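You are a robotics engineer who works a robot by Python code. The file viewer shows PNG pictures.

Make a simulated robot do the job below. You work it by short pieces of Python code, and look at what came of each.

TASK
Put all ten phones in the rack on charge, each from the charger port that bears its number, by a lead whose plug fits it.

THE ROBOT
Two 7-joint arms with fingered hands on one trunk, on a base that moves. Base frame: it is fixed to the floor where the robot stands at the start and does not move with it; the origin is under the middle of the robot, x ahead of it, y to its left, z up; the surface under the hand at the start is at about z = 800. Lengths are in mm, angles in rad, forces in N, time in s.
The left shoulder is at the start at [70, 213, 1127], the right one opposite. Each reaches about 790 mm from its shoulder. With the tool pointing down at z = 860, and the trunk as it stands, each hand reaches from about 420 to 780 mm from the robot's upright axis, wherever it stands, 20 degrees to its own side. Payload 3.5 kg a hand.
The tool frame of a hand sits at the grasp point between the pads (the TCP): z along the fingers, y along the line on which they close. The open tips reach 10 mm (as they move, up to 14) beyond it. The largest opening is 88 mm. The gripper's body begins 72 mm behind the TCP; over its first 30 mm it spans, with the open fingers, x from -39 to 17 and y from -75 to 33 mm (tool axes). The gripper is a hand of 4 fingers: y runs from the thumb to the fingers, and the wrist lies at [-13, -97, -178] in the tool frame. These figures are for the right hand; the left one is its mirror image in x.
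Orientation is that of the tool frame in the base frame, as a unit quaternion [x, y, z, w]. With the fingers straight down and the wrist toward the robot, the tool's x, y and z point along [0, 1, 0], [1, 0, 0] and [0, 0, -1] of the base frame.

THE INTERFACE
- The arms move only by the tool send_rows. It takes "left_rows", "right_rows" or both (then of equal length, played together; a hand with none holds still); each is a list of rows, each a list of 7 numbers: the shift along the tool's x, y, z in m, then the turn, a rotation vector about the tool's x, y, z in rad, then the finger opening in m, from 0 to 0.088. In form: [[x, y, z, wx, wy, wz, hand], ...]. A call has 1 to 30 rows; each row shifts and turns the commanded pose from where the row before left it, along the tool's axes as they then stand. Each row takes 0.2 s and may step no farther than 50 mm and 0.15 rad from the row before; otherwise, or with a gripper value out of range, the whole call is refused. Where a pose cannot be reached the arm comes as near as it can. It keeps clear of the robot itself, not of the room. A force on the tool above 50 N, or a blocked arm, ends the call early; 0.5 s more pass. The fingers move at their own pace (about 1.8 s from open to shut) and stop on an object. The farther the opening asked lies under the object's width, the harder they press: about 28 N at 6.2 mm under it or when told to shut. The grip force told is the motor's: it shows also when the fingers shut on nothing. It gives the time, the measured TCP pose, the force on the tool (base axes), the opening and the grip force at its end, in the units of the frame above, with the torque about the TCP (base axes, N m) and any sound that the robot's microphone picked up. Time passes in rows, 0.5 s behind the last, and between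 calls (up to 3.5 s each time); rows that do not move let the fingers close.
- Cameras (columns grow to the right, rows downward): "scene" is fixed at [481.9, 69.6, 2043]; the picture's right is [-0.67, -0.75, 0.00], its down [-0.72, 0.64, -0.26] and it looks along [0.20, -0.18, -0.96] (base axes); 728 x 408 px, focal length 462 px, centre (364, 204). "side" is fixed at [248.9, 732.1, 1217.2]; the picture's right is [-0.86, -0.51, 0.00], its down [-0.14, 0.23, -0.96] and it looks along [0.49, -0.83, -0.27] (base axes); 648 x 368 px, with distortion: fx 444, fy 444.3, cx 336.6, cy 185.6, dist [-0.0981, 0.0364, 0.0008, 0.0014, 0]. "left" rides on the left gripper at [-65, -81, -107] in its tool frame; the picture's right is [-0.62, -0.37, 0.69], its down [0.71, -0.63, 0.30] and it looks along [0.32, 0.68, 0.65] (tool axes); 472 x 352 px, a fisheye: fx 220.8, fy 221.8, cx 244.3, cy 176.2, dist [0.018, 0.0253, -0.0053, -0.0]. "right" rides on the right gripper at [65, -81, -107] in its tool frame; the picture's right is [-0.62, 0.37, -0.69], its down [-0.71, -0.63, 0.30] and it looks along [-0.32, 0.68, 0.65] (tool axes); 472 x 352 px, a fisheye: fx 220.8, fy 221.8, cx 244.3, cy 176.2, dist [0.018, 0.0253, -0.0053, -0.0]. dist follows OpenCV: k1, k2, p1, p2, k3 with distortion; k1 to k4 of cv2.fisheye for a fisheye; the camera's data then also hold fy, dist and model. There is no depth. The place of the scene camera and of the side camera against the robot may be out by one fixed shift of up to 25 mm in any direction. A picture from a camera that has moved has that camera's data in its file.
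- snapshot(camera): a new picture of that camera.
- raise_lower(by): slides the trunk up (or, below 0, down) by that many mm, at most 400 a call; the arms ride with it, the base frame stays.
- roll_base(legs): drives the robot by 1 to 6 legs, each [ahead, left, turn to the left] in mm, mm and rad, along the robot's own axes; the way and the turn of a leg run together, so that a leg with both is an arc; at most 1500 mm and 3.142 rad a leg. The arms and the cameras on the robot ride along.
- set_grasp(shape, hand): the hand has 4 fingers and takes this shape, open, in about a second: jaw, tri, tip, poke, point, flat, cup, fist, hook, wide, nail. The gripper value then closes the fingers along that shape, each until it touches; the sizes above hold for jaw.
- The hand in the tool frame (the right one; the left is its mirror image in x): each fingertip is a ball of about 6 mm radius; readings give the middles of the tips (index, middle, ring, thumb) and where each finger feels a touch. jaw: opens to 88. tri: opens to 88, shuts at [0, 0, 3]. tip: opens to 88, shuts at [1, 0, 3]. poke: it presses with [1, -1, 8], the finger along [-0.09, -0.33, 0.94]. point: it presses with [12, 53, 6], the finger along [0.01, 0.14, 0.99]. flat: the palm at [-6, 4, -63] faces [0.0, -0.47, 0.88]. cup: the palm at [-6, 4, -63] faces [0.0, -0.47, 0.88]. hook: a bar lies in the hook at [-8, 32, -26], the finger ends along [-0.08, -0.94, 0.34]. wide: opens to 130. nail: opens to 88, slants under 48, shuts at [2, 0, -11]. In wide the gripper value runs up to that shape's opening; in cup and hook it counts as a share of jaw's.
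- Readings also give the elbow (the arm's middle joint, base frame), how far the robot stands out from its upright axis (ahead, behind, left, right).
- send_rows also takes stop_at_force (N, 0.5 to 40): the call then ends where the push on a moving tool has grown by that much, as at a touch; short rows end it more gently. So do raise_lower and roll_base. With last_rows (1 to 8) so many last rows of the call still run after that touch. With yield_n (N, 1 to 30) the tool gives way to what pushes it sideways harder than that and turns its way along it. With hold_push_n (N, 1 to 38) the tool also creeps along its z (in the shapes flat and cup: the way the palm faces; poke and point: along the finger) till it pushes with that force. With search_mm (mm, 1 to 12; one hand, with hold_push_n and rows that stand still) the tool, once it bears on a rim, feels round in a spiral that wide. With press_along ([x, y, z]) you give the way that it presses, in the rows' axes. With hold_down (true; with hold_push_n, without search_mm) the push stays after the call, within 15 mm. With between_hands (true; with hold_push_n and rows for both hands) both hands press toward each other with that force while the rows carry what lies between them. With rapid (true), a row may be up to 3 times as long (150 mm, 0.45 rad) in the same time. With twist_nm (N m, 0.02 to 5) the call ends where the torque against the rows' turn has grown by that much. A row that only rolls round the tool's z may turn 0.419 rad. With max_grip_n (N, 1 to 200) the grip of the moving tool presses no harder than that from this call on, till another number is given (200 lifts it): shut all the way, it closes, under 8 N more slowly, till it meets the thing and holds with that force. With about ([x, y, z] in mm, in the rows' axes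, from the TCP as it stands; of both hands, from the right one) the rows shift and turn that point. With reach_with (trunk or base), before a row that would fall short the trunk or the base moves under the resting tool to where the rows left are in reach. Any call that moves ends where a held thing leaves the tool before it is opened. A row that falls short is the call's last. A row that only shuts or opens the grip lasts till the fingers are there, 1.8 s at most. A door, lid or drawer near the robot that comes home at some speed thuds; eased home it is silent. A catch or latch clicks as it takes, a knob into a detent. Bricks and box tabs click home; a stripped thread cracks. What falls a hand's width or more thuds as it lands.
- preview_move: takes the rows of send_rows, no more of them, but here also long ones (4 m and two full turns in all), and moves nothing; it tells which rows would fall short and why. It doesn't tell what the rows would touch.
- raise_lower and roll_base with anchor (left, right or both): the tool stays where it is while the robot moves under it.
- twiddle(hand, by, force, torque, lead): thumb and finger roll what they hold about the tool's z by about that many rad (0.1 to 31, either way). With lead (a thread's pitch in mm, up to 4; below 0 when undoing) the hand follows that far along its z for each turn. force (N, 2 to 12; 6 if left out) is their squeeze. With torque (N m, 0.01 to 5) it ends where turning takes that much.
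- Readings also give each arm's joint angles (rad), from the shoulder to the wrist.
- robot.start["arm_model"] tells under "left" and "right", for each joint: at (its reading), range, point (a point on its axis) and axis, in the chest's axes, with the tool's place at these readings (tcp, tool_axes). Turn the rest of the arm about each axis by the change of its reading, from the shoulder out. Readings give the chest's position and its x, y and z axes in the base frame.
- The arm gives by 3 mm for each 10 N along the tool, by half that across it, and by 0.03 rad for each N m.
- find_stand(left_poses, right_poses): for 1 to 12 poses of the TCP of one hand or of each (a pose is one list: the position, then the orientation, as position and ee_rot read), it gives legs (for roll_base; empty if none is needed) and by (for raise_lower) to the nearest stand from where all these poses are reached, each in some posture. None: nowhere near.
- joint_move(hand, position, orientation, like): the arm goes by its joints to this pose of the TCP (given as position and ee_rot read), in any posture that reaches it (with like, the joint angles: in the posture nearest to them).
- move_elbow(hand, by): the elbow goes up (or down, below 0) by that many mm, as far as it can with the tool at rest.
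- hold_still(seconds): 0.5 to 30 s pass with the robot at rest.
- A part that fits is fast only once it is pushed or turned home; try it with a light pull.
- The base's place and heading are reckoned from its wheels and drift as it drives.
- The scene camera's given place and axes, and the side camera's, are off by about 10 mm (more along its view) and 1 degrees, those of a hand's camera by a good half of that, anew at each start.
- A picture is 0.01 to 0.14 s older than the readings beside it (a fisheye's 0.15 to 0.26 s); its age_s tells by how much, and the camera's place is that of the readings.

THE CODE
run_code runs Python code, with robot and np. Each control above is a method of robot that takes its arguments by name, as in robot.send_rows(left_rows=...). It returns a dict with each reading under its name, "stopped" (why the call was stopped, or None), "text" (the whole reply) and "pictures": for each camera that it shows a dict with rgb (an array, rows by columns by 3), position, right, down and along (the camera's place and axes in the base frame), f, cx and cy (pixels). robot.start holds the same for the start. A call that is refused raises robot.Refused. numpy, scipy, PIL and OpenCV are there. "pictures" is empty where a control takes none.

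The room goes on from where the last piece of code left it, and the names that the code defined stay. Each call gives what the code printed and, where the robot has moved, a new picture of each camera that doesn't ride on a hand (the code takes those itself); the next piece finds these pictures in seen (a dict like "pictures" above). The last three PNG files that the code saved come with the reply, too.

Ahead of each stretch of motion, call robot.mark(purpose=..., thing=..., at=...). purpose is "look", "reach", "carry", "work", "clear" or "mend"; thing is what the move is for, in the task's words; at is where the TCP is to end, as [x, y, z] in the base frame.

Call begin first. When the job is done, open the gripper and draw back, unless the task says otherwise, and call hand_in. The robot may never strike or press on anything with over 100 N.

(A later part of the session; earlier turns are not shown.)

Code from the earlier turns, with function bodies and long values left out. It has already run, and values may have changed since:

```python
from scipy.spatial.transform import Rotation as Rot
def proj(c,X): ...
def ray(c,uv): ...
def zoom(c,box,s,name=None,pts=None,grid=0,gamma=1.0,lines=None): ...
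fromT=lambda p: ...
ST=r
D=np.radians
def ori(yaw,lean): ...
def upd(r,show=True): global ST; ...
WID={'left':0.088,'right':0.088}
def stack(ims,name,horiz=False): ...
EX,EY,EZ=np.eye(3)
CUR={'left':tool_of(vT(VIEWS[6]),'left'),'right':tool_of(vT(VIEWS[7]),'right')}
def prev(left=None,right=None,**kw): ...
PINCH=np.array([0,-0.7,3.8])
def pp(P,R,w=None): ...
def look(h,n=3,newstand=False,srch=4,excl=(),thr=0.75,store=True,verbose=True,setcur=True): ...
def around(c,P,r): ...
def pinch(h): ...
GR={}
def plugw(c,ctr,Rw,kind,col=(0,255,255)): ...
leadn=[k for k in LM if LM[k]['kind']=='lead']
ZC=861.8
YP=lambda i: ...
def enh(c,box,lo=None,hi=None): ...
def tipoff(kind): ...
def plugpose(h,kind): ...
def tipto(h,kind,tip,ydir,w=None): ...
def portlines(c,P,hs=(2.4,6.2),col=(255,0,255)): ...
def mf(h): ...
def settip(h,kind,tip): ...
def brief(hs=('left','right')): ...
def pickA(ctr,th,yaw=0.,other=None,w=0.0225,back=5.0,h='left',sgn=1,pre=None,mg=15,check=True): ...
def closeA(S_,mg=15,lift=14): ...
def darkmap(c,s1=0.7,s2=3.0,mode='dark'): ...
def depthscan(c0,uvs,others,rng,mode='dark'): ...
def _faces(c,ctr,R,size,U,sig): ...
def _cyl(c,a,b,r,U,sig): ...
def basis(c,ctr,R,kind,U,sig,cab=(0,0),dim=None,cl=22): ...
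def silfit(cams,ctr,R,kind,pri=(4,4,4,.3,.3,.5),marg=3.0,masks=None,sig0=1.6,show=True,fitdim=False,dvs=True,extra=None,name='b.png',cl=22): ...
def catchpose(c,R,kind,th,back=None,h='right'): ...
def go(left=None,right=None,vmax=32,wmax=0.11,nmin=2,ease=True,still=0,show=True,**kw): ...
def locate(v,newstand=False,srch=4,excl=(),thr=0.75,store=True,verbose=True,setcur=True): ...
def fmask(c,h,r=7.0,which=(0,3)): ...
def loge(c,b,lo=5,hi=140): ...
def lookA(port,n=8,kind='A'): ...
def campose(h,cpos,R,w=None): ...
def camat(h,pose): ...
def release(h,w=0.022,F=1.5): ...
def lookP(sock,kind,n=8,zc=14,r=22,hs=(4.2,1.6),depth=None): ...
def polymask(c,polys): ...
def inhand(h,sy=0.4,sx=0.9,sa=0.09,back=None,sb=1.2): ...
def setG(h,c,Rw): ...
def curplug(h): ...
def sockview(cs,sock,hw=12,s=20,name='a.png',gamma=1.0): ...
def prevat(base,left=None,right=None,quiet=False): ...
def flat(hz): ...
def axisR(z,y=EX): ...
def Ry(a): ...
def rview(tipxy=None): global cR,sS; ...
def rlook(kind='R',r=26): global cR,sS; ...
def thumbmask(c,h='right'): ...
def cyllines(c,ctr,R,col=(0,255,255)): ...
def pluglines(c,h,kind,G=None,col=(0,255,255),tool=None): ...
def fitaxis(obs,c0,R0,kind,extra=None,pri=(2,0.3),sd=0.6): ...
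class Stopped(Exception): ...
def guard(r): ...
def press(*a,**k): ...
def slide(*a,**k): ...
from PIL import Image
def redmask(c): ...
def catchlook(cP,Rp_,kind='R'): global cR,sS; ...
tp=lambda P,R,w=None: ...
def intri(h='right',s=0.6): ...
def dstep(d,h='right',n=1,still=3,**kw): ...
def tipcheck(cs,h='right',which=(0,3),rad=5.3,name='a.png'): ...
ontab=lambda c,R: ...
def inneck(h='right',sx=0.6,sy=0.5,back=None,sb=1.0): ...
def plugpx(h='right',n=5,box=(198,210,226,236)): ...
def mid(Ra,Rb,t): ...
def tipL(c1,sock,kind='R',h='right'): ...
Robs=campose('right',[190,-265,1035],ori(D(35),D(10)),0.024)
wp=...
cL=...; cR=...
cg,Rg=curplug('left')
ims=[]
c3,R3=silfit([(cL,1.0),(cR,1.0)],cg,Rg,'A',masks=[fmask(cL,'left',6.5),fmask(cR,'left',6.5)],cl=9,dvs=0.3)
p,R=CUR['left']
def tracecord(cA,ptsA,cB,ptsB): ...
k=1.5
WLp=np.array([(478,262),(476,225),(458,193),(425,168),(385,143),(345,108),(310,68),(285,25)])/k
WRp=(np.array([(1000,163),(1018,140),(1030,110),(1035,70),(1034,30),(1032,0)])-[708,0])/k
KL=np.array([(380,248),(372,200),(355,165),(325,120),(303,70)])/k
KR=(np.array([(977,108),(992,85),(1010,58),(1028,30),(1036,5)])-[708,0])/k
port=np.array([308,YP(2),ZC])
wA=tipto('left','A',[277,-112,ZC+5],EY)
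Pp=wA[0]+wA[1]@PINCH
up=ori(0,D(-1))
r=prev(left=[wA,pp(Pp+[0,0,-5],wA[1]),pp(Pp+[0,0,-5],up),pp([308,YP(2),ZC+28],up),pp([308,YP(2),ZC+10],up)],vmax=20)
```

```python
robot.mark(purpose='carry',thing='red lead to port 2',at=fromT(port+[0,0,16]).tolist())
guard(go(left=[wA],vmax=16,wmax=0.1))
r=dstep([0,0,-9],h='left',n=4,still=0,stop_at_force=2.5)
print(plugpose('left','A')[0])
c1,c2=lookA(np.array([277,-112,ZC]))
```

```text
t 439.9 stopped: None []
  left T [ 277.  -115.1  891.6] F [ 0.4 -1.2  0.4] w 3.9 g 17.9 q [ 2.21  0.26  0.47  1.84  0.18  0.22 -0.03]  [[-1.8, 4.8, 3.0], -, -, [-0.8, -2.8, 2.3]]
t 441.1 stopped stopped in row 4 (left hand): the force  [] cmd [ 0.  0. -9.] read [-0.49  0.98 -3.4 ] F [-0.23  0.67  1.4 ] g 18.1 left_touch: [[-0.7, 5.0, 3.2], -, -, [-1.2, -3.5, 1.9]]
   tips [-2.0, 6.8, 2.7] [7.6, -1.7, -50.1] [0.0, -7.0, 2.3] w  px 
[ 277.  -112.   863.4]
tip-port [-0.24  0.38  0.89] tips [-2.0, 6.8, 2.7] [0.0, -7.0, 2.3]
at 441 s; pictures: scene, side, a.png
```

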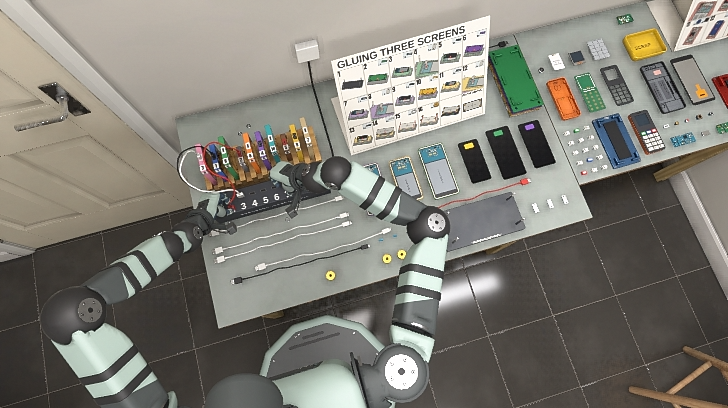

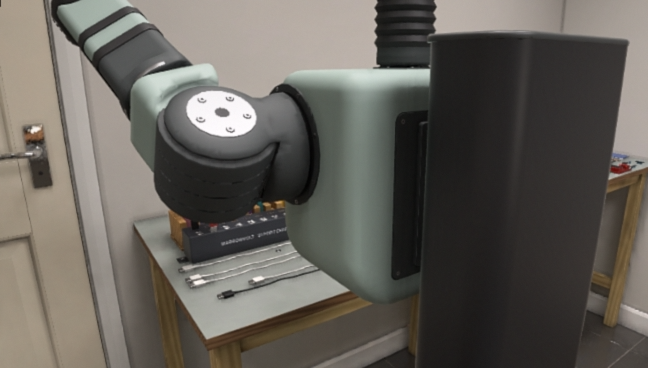

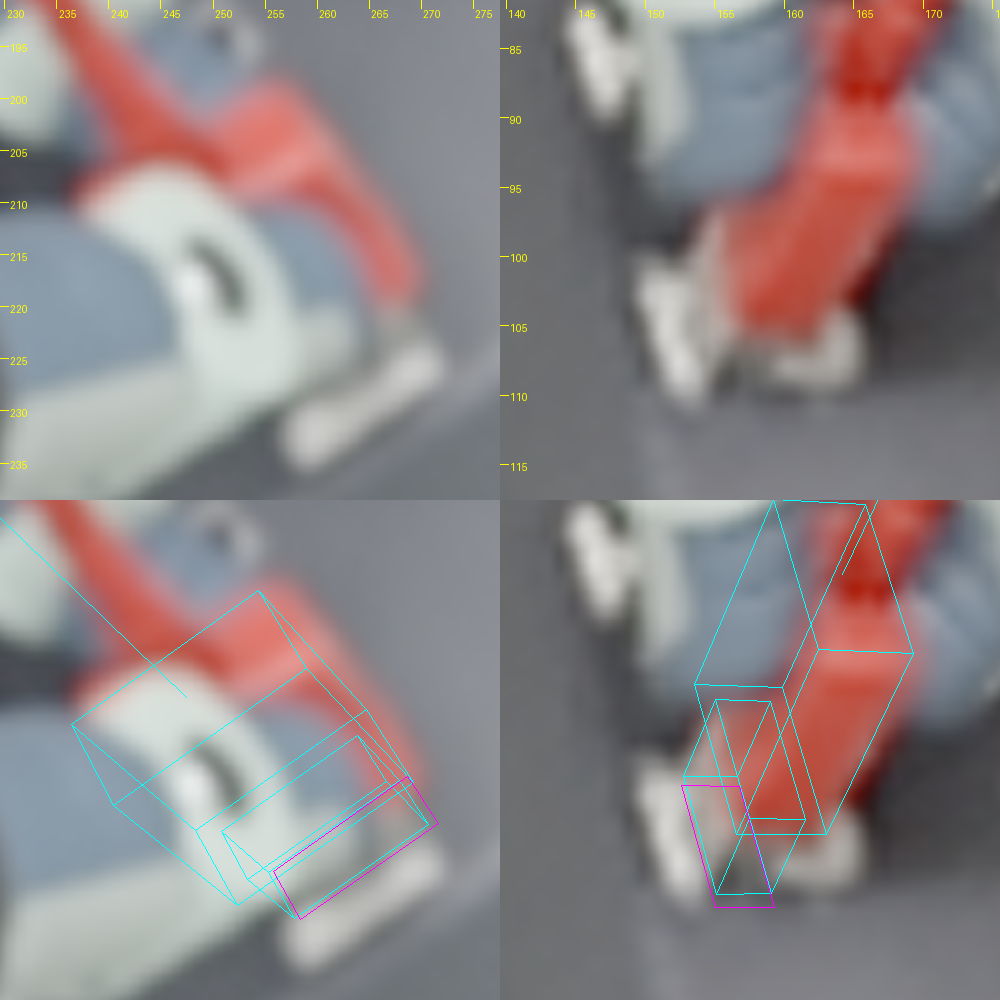

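```python
cw,Rw=curplug('left');p,R=CUR['left']
Rn=Rot.from_rotvec([D(19),0,0]).as_matrix()@R;print(Rn[:,2])
press('left',6,n=3,max_grip_n=10)
slide('left',6,[0,0.6,0],n=6,still=2,Rn=Rn)
c1=look('left',8,excl=leadn,store=False,verbose=False)
p,R=CUR['left'];t=cw+Rw[:,2]*tipoff('A');cw=cw+[0,0,ZC-t[2]];setG('left',cw,Rw);print(GR['left'])
c1,c2=lookA(np.array([277,-112,ZC]))
```

```text
[-0.01 -0.02 -1.  ]
t 442.2 stopped: None []
  left T [ 276.2 -114.4  886.3] F [-0.3 -0.   3.6] w 3.2 g 10.1 q [ 2.19  0.26  0.47  1.83  0.17  0.23 -0.04]  [[0.0, 2.7, 4.1], -, -, [2.0, -6.3, 2.3]]
moved [-0.31 -0.27 -1.9 ] meanF [-0.25 -0.01  3.59] left_touch: [[0.0, 2.7, 4.1], -, -, [2.0, -6.3, 2.3]]
t 444.2 stopped: None []
  left T [ 277.6 -115.2  886.4] F [0.9 0.5 7.3] w 5.2 g 9.7 q [ 2.25 -0.01  0.49  1.77  0.46  0.14  0.07]  [[-2.2, 3.7, 2.7], -, -, [-3.1, -3.7, 2.2]]
moved [ 1.43 -0.85  0.1 ] meanF [0.93 0.49 7.27]
(array([ 0.36, -0.63,  6.38]), array([[-0.04,  1.  ,  0.02],
       [-1.  , -0.04,  0.01],
       [ 0.01, -0.02,  1.  ]]))
tip-port [-0.19  0.41 -0.1 ] tips [-1.6, 7.0, 3.1] [-2.8, -7.8, 1.7]
at 444 s; pictures: scene, side, a.png
```

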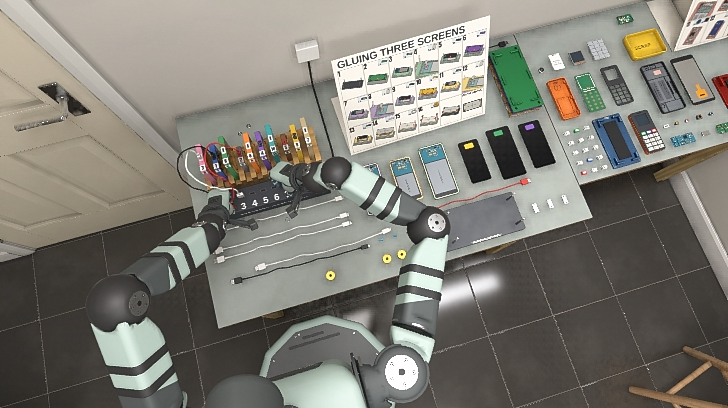

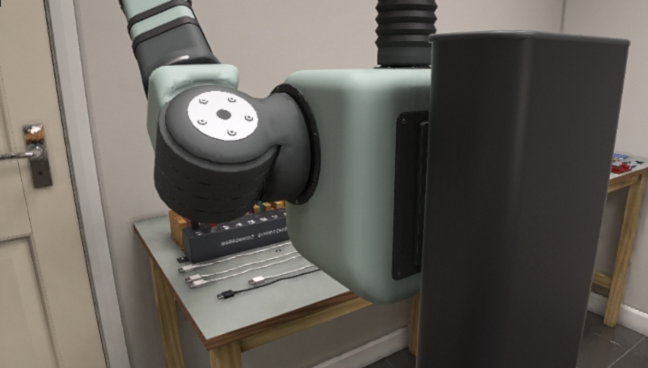

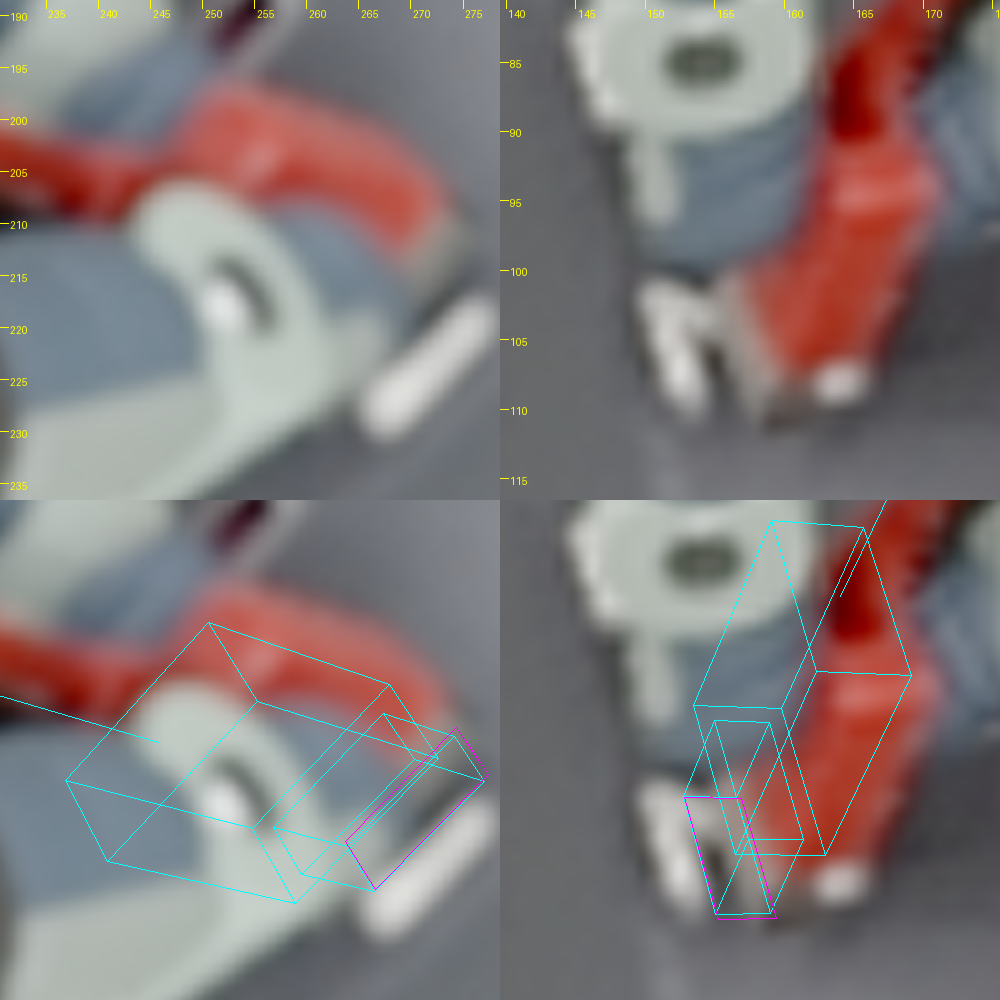

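```python
p,R=CUR['left'];o,Rp=GR['left'];GR['left']=(o+R.T@np.array([2.0,-1.0,0]),Rp)
w2=tipto('left','A',port+[0,0,5],EY)
guard(go(left=[(p+[0,0,6],R,None),(0.5*(p+w2[0])+[0,0,5],R,None),w2],vmax=8,still=2,max_grip_n=18))
c1,c2=lookA(port)
Image.fromarray(np.clip(np.hstack([c1['rgb'],c2['rgb']]),0,255).astype(np.uint8)).resize((1416,528),Image.BICUBIC).save('b.png')
```

```text
t 446.6 stopped: None []
  left T [ 304.3 -112.7  888.2] F [-0.2  0.3 -0.1] w 4.3 g 17.9 q [ 2.21 -0.01  0.47  1.64  0.43  0.07  0.02]  [[-1.0, 4.4, 2.8], -, -, [-0.4, -3.8, 2.1]]
tip-port [-1.67  0.04  0.91] tips [-1.5, 5.3, 2.4] [-2.1, -8.1, 2.0]
at 447 s; pictures: scene, side, a.png, b.png
```

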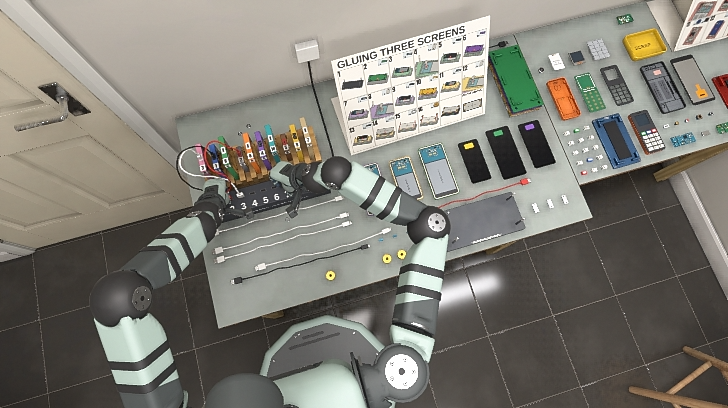

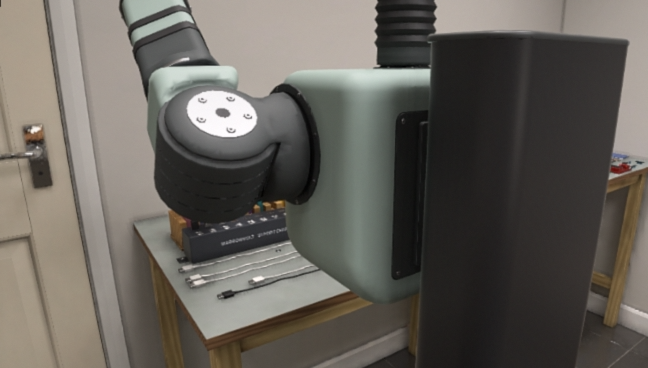

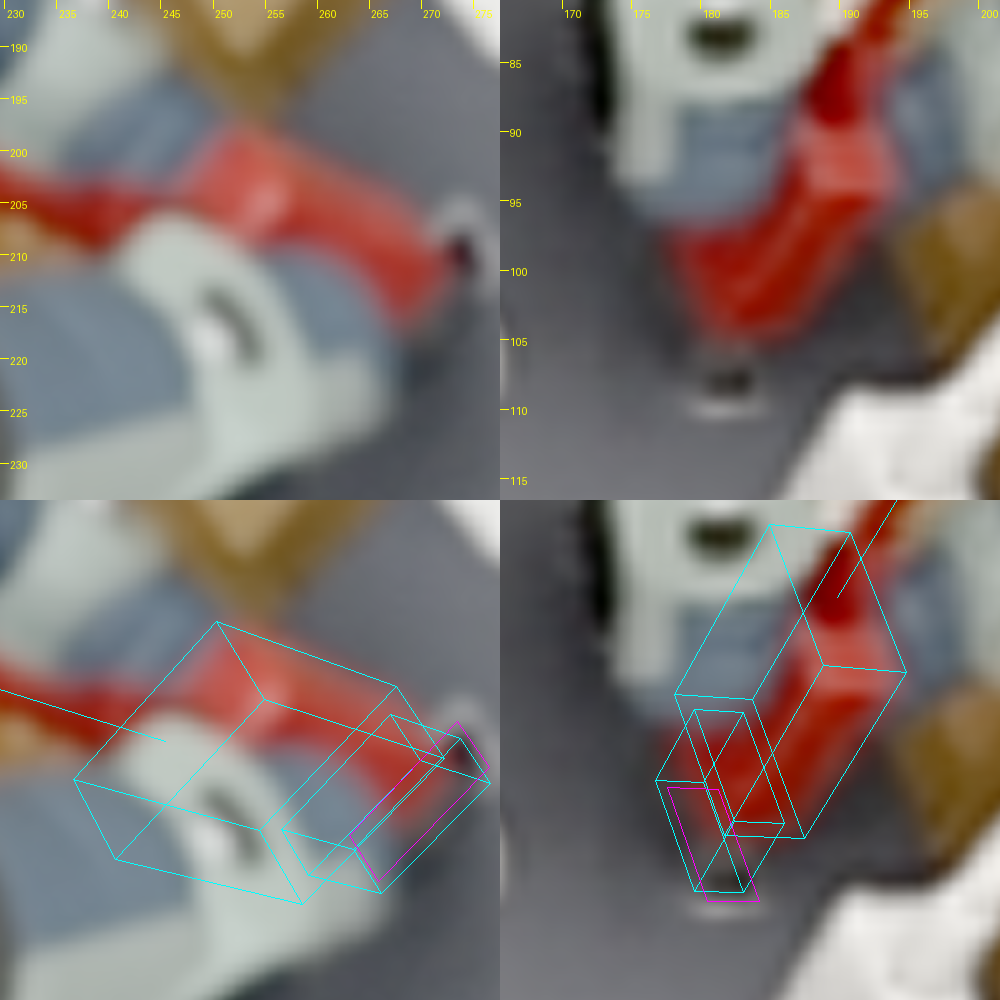

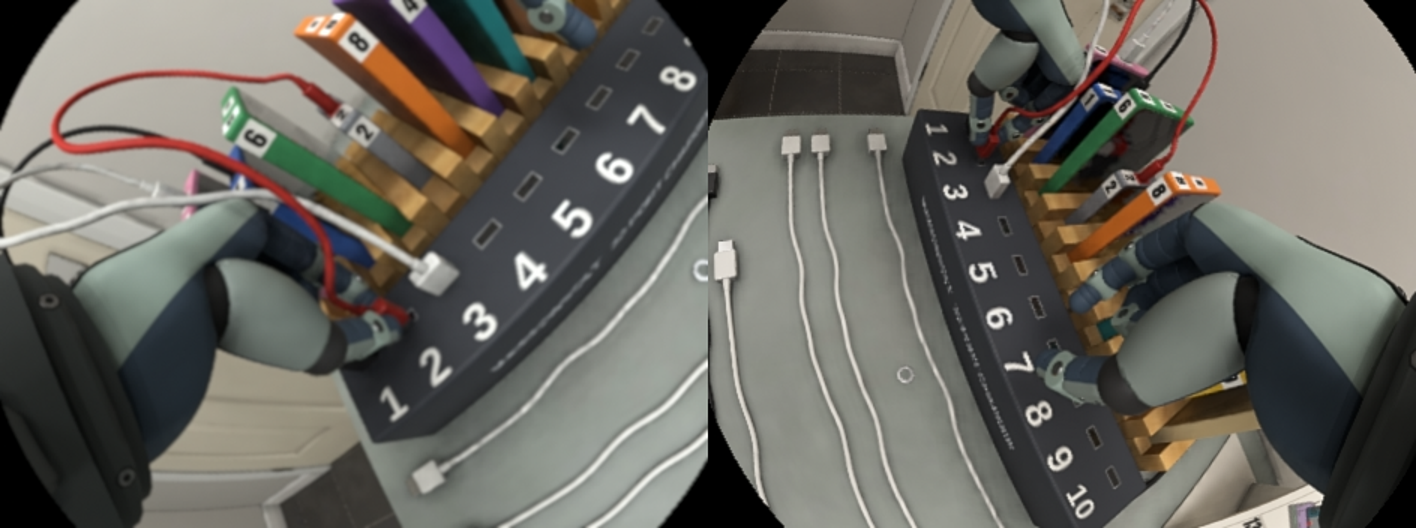

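```python
c1=look('left',14,excl=leadn,verbose=False,store=False);c2=look('right',14,excl=leadn,verbose=False,store=False)
cg,Rg=curplug('left')
c3,R3=silfit([(c1,1.0),(c2,1.0)],cg,Rg,'A',masks=[fmask(c1,'left',6.0),fmask(c2,'left',6.0)],cl=9,dvs=0.3,pri=(1.2,2,2,.08,.04,.04),sig0=1.0,marg=2.0)
p,R=CUR['left'];print('tool',R.T@(c3-p),R.T@R3,'tip-port',c3+R3[:,2]*tipoff('A')-port)
ims=[]
for x,r_,z in((c1,22,14),(c2,16,10)):
    b=around(x,port+[0,0,z],r_);e=loge(x,b,8,200);ims.append(stack([zoom(e,b,250/r_,grid=5,gamma=1),zoom(e,b,250/r_,gamma=1,lines=plugw(x,c3,R3,'A')+portlines(x,port))],None))
stack(ims,'a.png',True)
```

```text
ctr [ 305.47 -108.93  880.18] axis [-0.06 -0.05 -1.  ] width dir [-0.01  1.   -0.05] 
 q [0.94 1.09 0.56] [ 3.22  3.55 -0.49] sd [0.63 0.54 0.88] [1.6  1.38 1.77] dim [ 7.2 15.1 19.2] px [-0.   -0.08 -0.03 -0.05] cost 47.6
tool [0.5  0.44 6.94] [[-0.04  1.   -0.04]
 [-1.   -0.05 -0.05]
 [-0.05  0.04  1.  ]] tip-port [-3.69  0.11  0.35]
at 447 s; pictures: b.png, a.png
```

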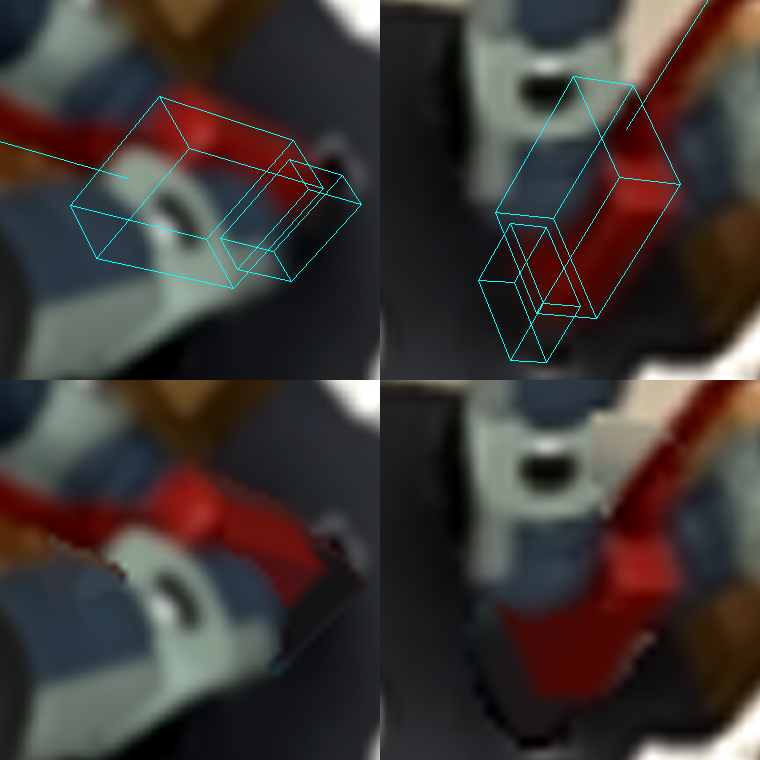

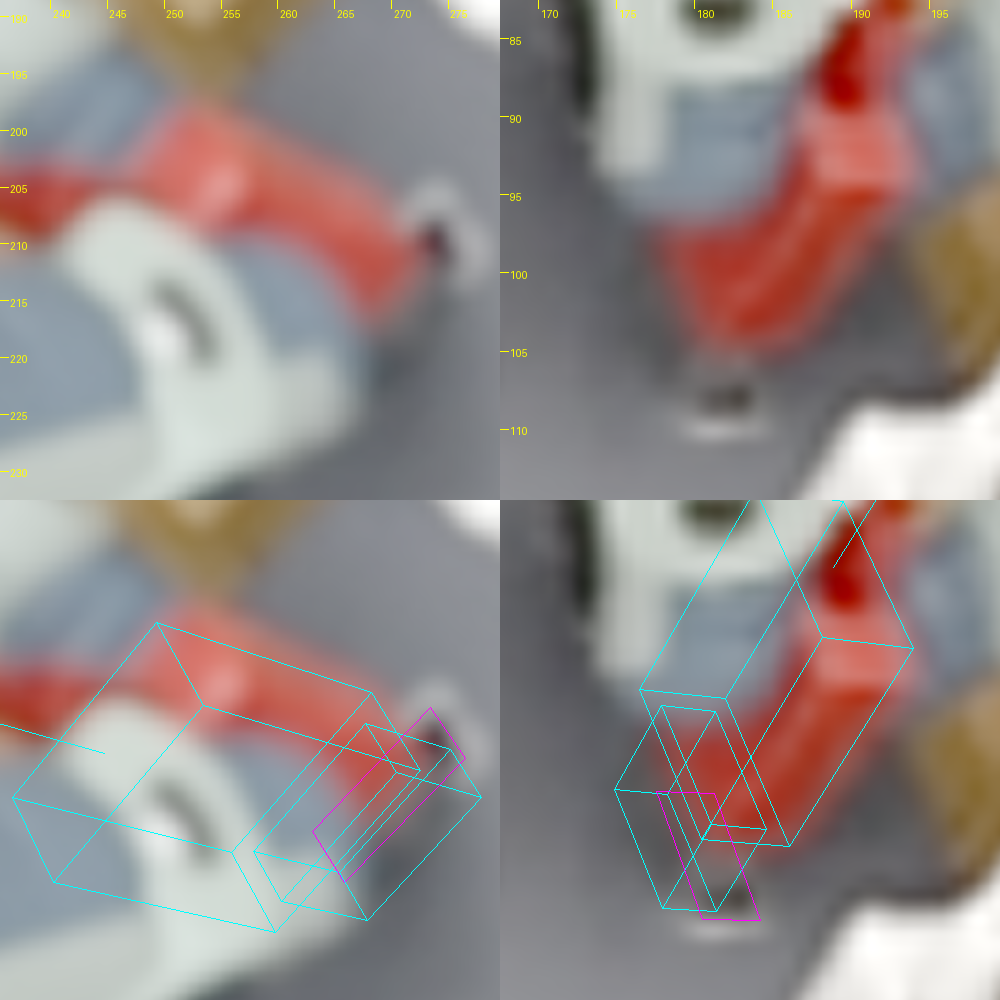

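```python
setG('left',c3,R3);settip('left','A',port+[-3.2,0.2,0.5])
guard(go(left=[tipto('left','A',port+[0,0,2.5],EY)],vmax=2,wmax=0.03,still=3))
def lookA2(port,n=12):
    c1=look('left',n,excl=leadn,verbose=False,store=False);c2=look('right',n,excl=leadn,verbose=False,store=False)
    print('tip-port',plugpose('left','A')[0]-port,'axis',plugpose('left','A')[1][:,2],'F',mf('left'));cg,Rg=curplug('left');ims=[]
    for x,r_,z in((c1,22,14),(c2,16,10)):
        b=around(x,port+[0,0,z],r_);e=loge(x,b,8,200);ims.append(stack([zoom(e,b,250/r_,grid=5,gamma=1),zoom(e,b,250/r_,gamma=1,lines=plugw(x,cg,Rg,'A')+portlines(x,port))],None))
    stack(ims,'a.png',True);return c1,c2
c1,c2=lookA2(port)
```

```text
t 448.3 stopped: None []
  left T [ 306.2 -113.6  890.5] F [-0.   0.  -0.3] w 4.3 g 18.0 q [ 2.21 -0.06  0.47  1.66  0.48  0.13  0.04]  [[-1.1, 4.0, 2.8], -, -, [-2.0, -3.9, 1.8]]
tip-port [0.54 0.55 2.39] axis [-0. -0. -1.] F [-0.01  0.05 -0.3 ]
at 448 s; pictures: scene, side, a.png
```

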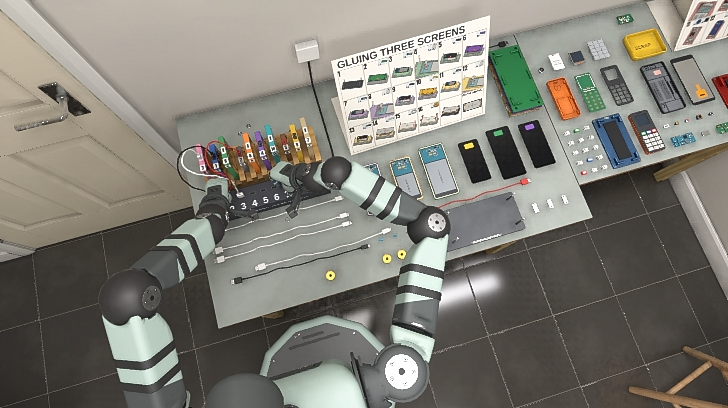

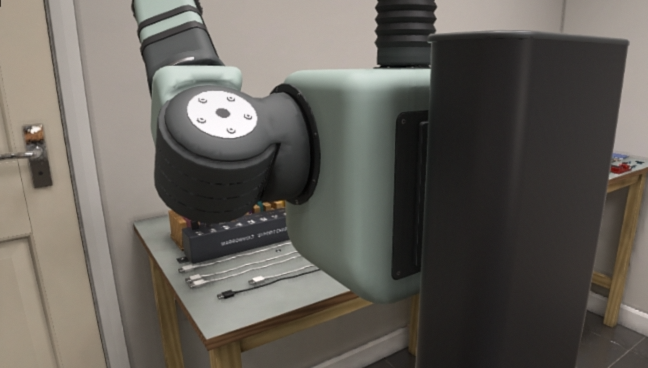

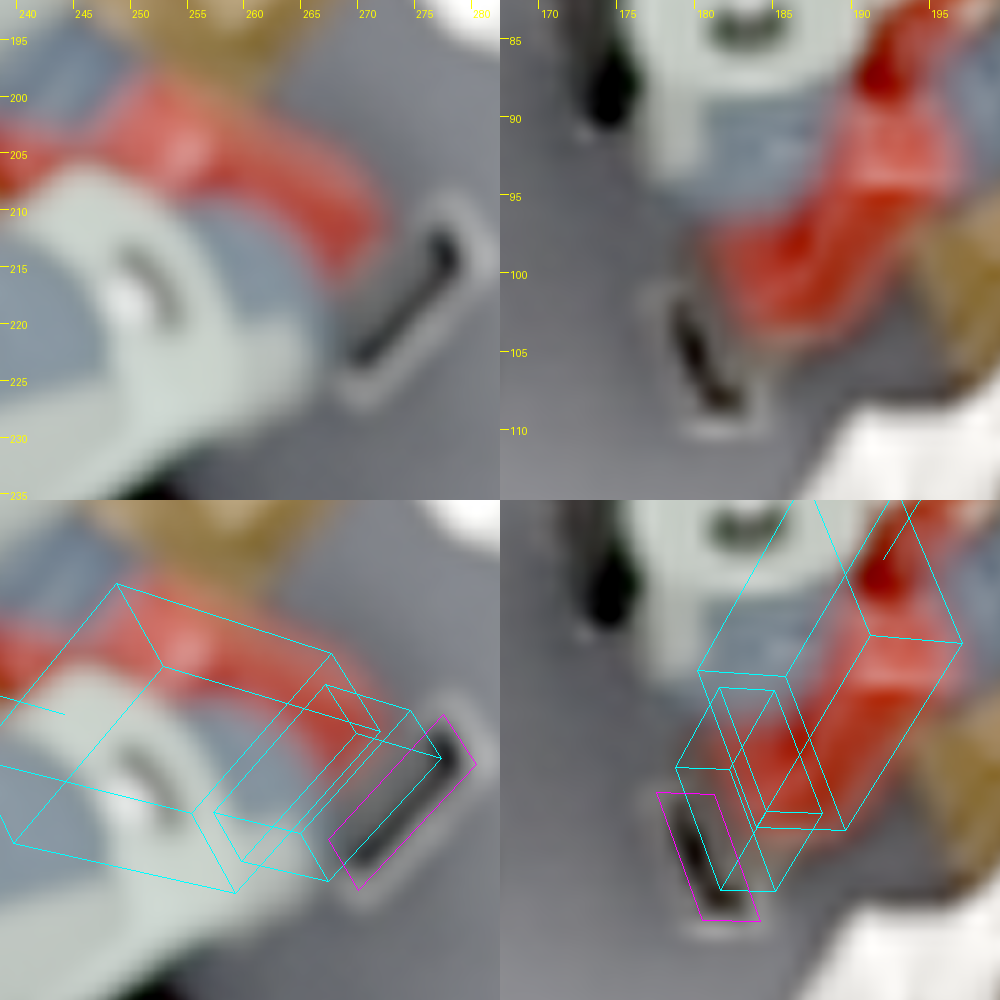

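```python
robot.mark(purpose='work',thing='red lead into port 2',at=fromT(port+[0,0,16]).tolist())
r=dstep([-0.4,-0.2,-7],h='left',n=5,still=1,stop_at_force=2.5)
c1,c2=lookA2(port,8)
```

```text
t 449.9 stopped stopped in row 5 (left hand): the force  [] cmd [-0.4 -0.2 -7. ] read [ 1.52  0.32 -3.4 ] F [-0.49 -0.58  0.4 ] g 17.9 left_touch: [[-0.3, 3.5, 2.9], -, -, [-0.6, -4.0, 1.9]]
   tips [-1.5, 5.3, 2.4] [7.6, -1.7, -50.1] [-2.1, -8.1, 2.0] w  px 
tip-port [ 0.63  0.47 -0.8 ] axis [-0.01 -0.   -1.  ] F [-0.49 -0.58  0.4 ]
at 450 s; pictures: scene, side, a.png
```

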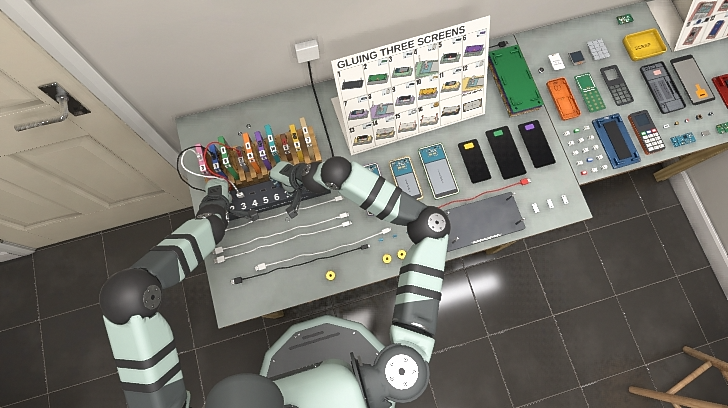

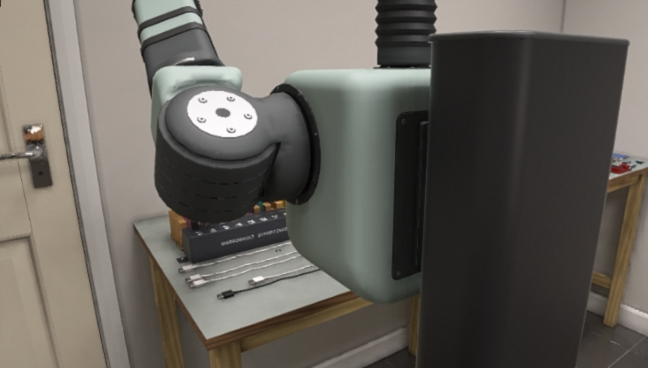

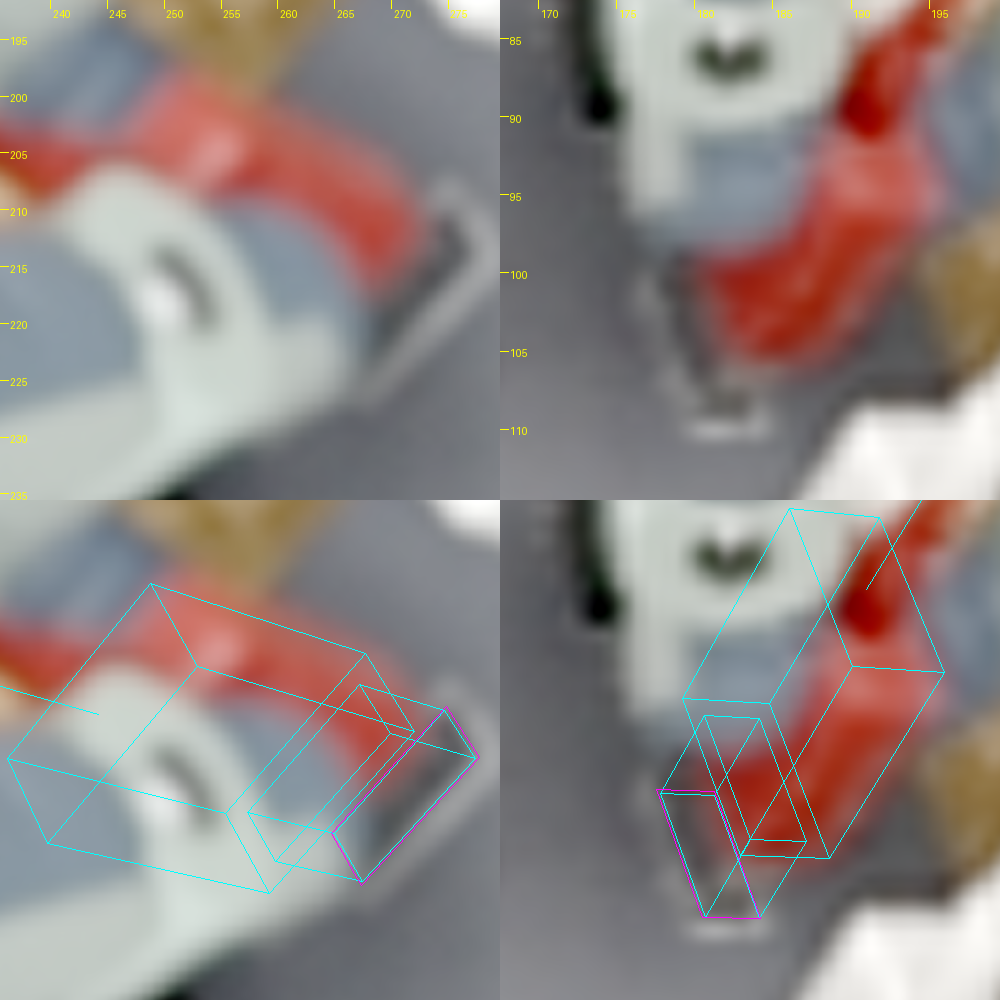

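```python
r=press('left',6,n=4,shift=(-0.6,-0.6,0),max_grip_n=28)
print(plugpose('left','A')[0]-port)
if plugpose('left','A')[0][2]-ZC<-2.2:
    r=press('left',15,n=8,max_grip_n=28)
c1,c2=lookA2(port,8)
```

```text
t 450.8 stopped: None []
  left T [ 305.6 -115.1  885.2] F [-0.4 -0.9  4.9] w 3.9 g 28.2 q [ 2.2  -0.06  0.47  1.66  0.48  0.14  0.05]  [[-1.0, 3.4, 3.4], -, -, [-1.1, -3.6, 2.5]]
moved [-2.1  -1.84 -1.9 ] meanF [-0.38 -0.94  4.88] left_touch: [[-1.0, 3.4, 3.4], -, -, [-1.1, -3.6, 2.5]]
[-1.47 -1.37 -2.7 ]
t 452.7 stopped: None []
  left T [ 306.7 -116.9  882.5] F [-1.7 -3.2 12.1] w 3.9 g 28.3 q [ 2.19 -0.07  0.47  1.65  0.47  0.15  0.05]  [[-0.6, 3.9, 2.9], -, -, [-1.3, -3.2, 2.3]]
moved [ 1.03 -1.83 -2.7 ] meanF [-1.7  -3.16 12.13] left_touch: [[-0.6, 3.9, 2.9], -, -, [-1.3, -3.2, 2.3]]
tip-port [ 0.44 -2.88 -4.08] axis [ 0. -0. -1.] F [-1.7  -3.16 12.13]
at 453 s; pictures: scene, side, a.png
```

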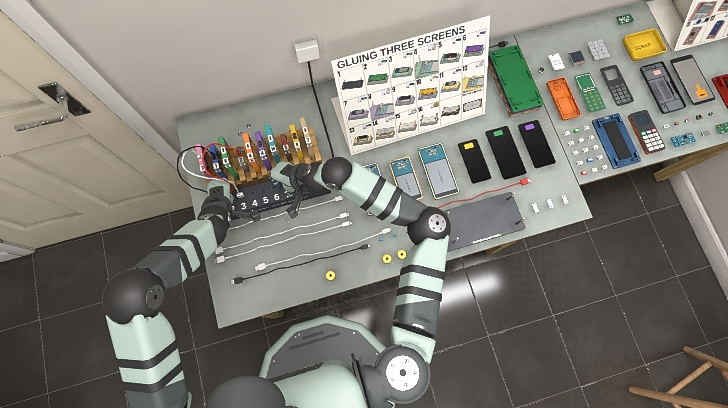

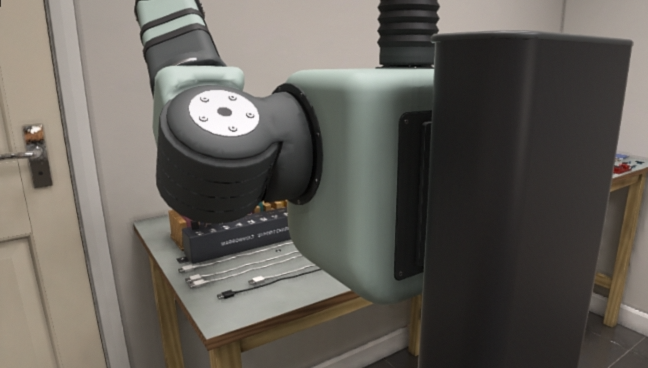

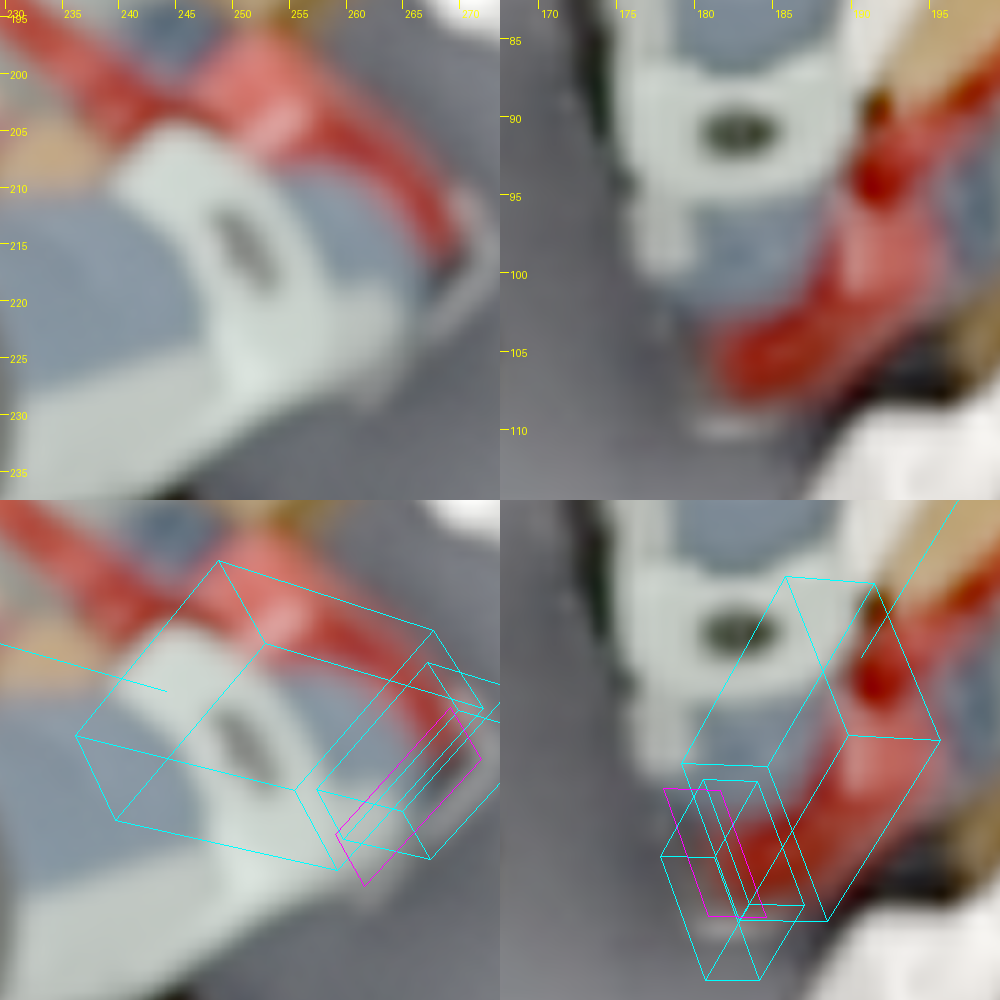

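```python
cg,Rg=curplug('left');P=pinch('left')
Rt_=Rot.from_rotvec([D(16),0,0]).as_matrix()@Rg;ct=port+[0,0,-1.5]-Rt_[:,2]*tipoff('A');print(Rt_[:,2],ct-cg)
c3,R3=silfit([(c1,1.0),(c2,1.0)],ct,Rt_,'A',masks=[fmask(c1,'left',6.0),fmask(c2,'left',6.0)],cl=9,dvs=0.3,pri=(1.5,2,2,.12,.06,.04),sig0=1.0,marg=2.0)
print('tip-port',c3+R3[:,2]*tipoff('A')-port,'pinch-port',P-port,ST['left_fingertips'],'tool',CUR['left'][1].T@(c3-CUR['left'][0]))
```

```text
[ 0.    0.27 -0.96] [-0.44 -2.12  1.9 ]
ctr [ 305.77 -113.66  879.85] axis [ 0.02  0.12 -0.99] width dir [0.01 0.99 0.13] 
 q [ 2.22  1.83 -1.7 ] [ 8.56 -1.25  0.74] sd [0.75 0.45 1.01] [1.68 1.59 1.89] dim [ 7.2 15.1 19.2] px [-0.11 -0.05 -0.08  0.16] cost 35.4
tip-port [-1.84 -1.36  0.1 ] pinch-port [-1.35 -3.43 16.89] [[-1.5, 5.3, 2.4], [7.6, -1.7, -50.1], [20.8, -4.1, -55.1], [-2.2, -7.5, 1.9]] tool [-0.18 -1.52  2.59]
at 453 s; pictures: b.png
```

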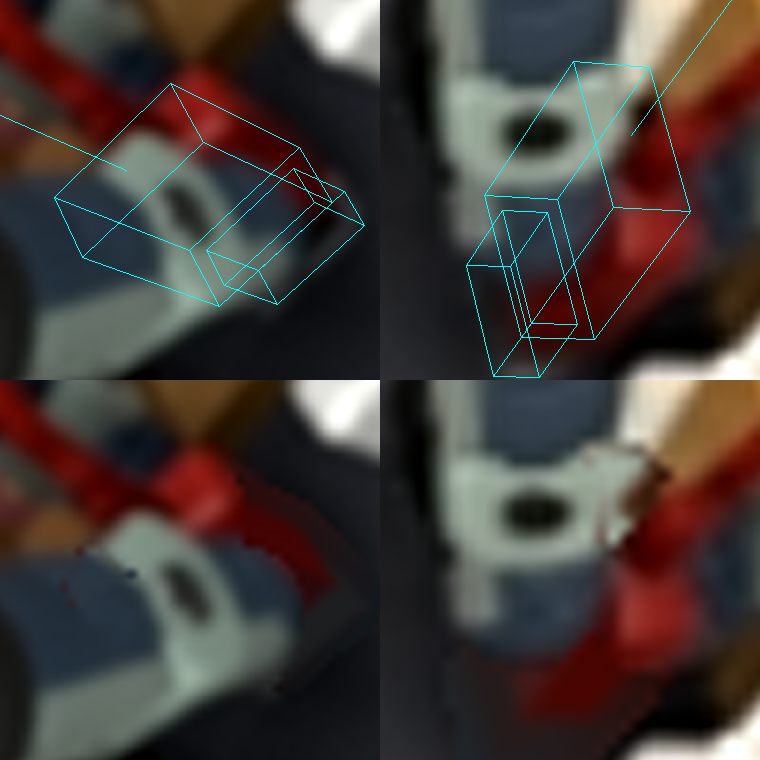

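```python
slide('left',5,[0.8,4.5,0],n=5,still=3,max_grip_n=20)
c1,c2=lookA2(port,8);print(pinch('left')-port,ST['left_fingertips'])
```

```text
t 454.5 stopped: None []
  left T [ 305.8 -111.5  886.4] F [-0.5 -2.8  5.4] w 3.4 g 19.8 q [ 2.2  -0.05  0.46  1.66  0.47  0.14  0.04]  [[-1.6, 3.6, 3.4], -, -, [-2.1, -4.2, 1.8]]
moved [-0.82  5.41  3.9 ] meanF [-0.5  -2.84  5.43]
tip-port [ 0.32  2.78 -1.27] axis [-0. -0. -1.] F [-0.5  -2.84  5.43]
[-1.42  2.22 19.71] [[-1.2, 6.8, 3.6], [7.6, -1.7, -50.1], [20.8, -4.1, -55.1], [-2.2, -7.5, 1.9]]
at 455 s; pictures: scene, side, a.png
```

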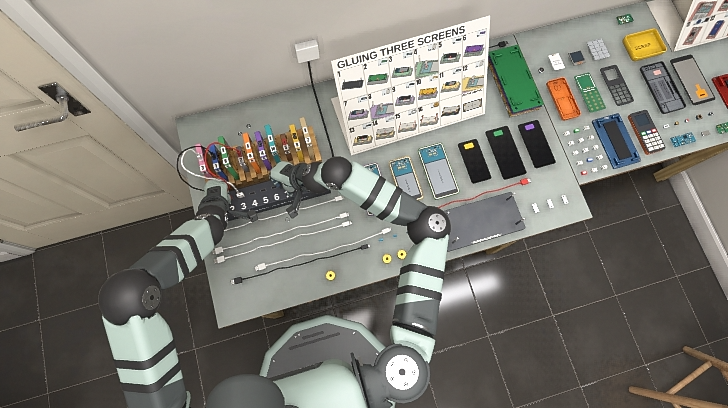

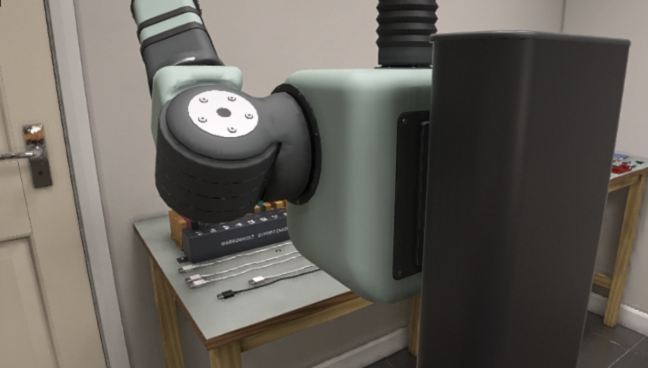

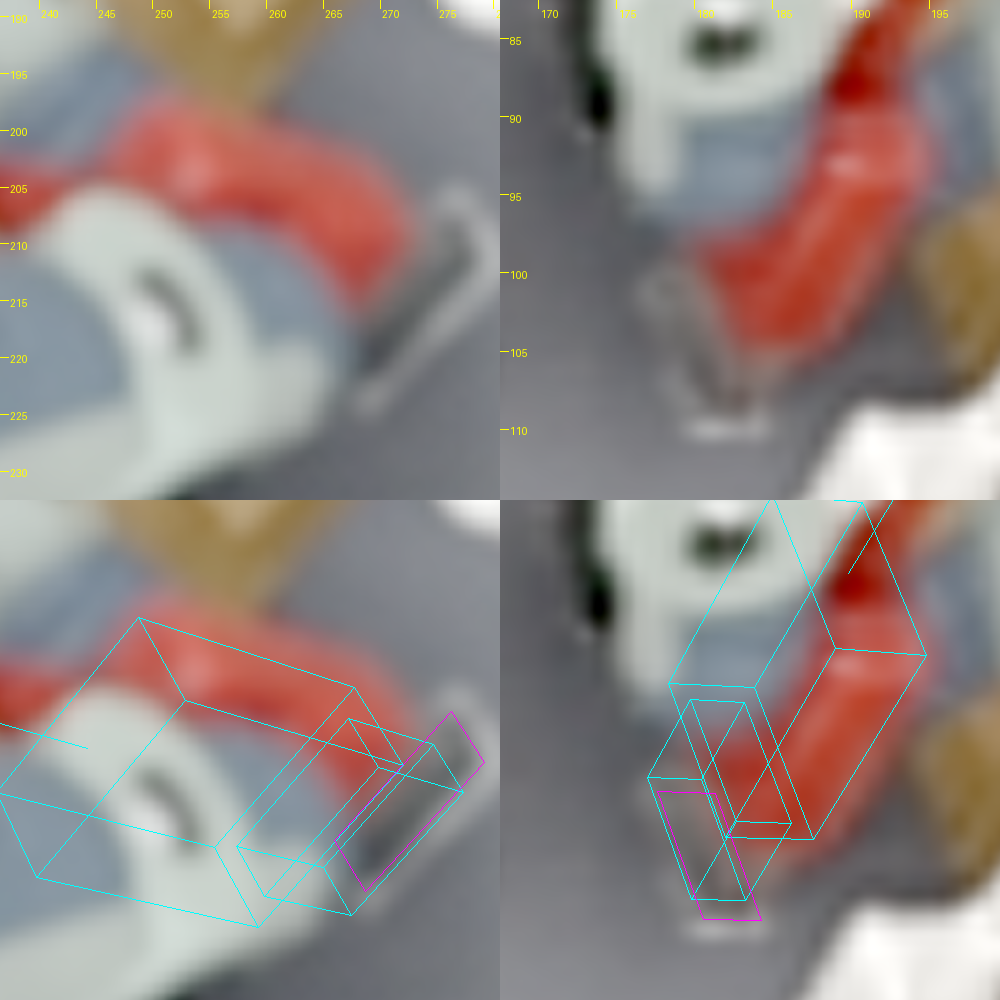

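```python
r=press('left',14,n=7,shift=(0.6,-0.3,0),max_grip_n=28)
c1,c2=lookA2(port,8);print(pinch('left')-port,ST['left_fingertips'])
```

```text
t 456.1 stopped: None []
  left T [ 308.1 -111.1  881.1] F [-1.7 -2.1 10. ] w 3.7 g 28.2 q [ 2.19 -0.06  0.46  1.65  0.46  0.15  0.04]  [[-2.0, 3.6, 2.6], -, -, [-1.6, -3.3, 2.6]]
moved [ 2.28  0.36 -5.3 ] meanF [-1.68 -2.08  9.98] left_touch: [[-2.0, 3.6, 2.6], -, -, [-1.6, -3.3, 2.6]]
tip-port [ 1.77  2.99 -6.29] axis [-0.   -0.01 -1.  ] F [-1.68 -2.08  9.98]
[-0.    2.44 14.68] [[-1.2, 6.8, 3.6], [7.6, -1.7, -50.1], [20.8, -4.1, -55.1], [-1.4, -7.0, 1.6]]
at 456 s; pictures: scene, side, a.png
```

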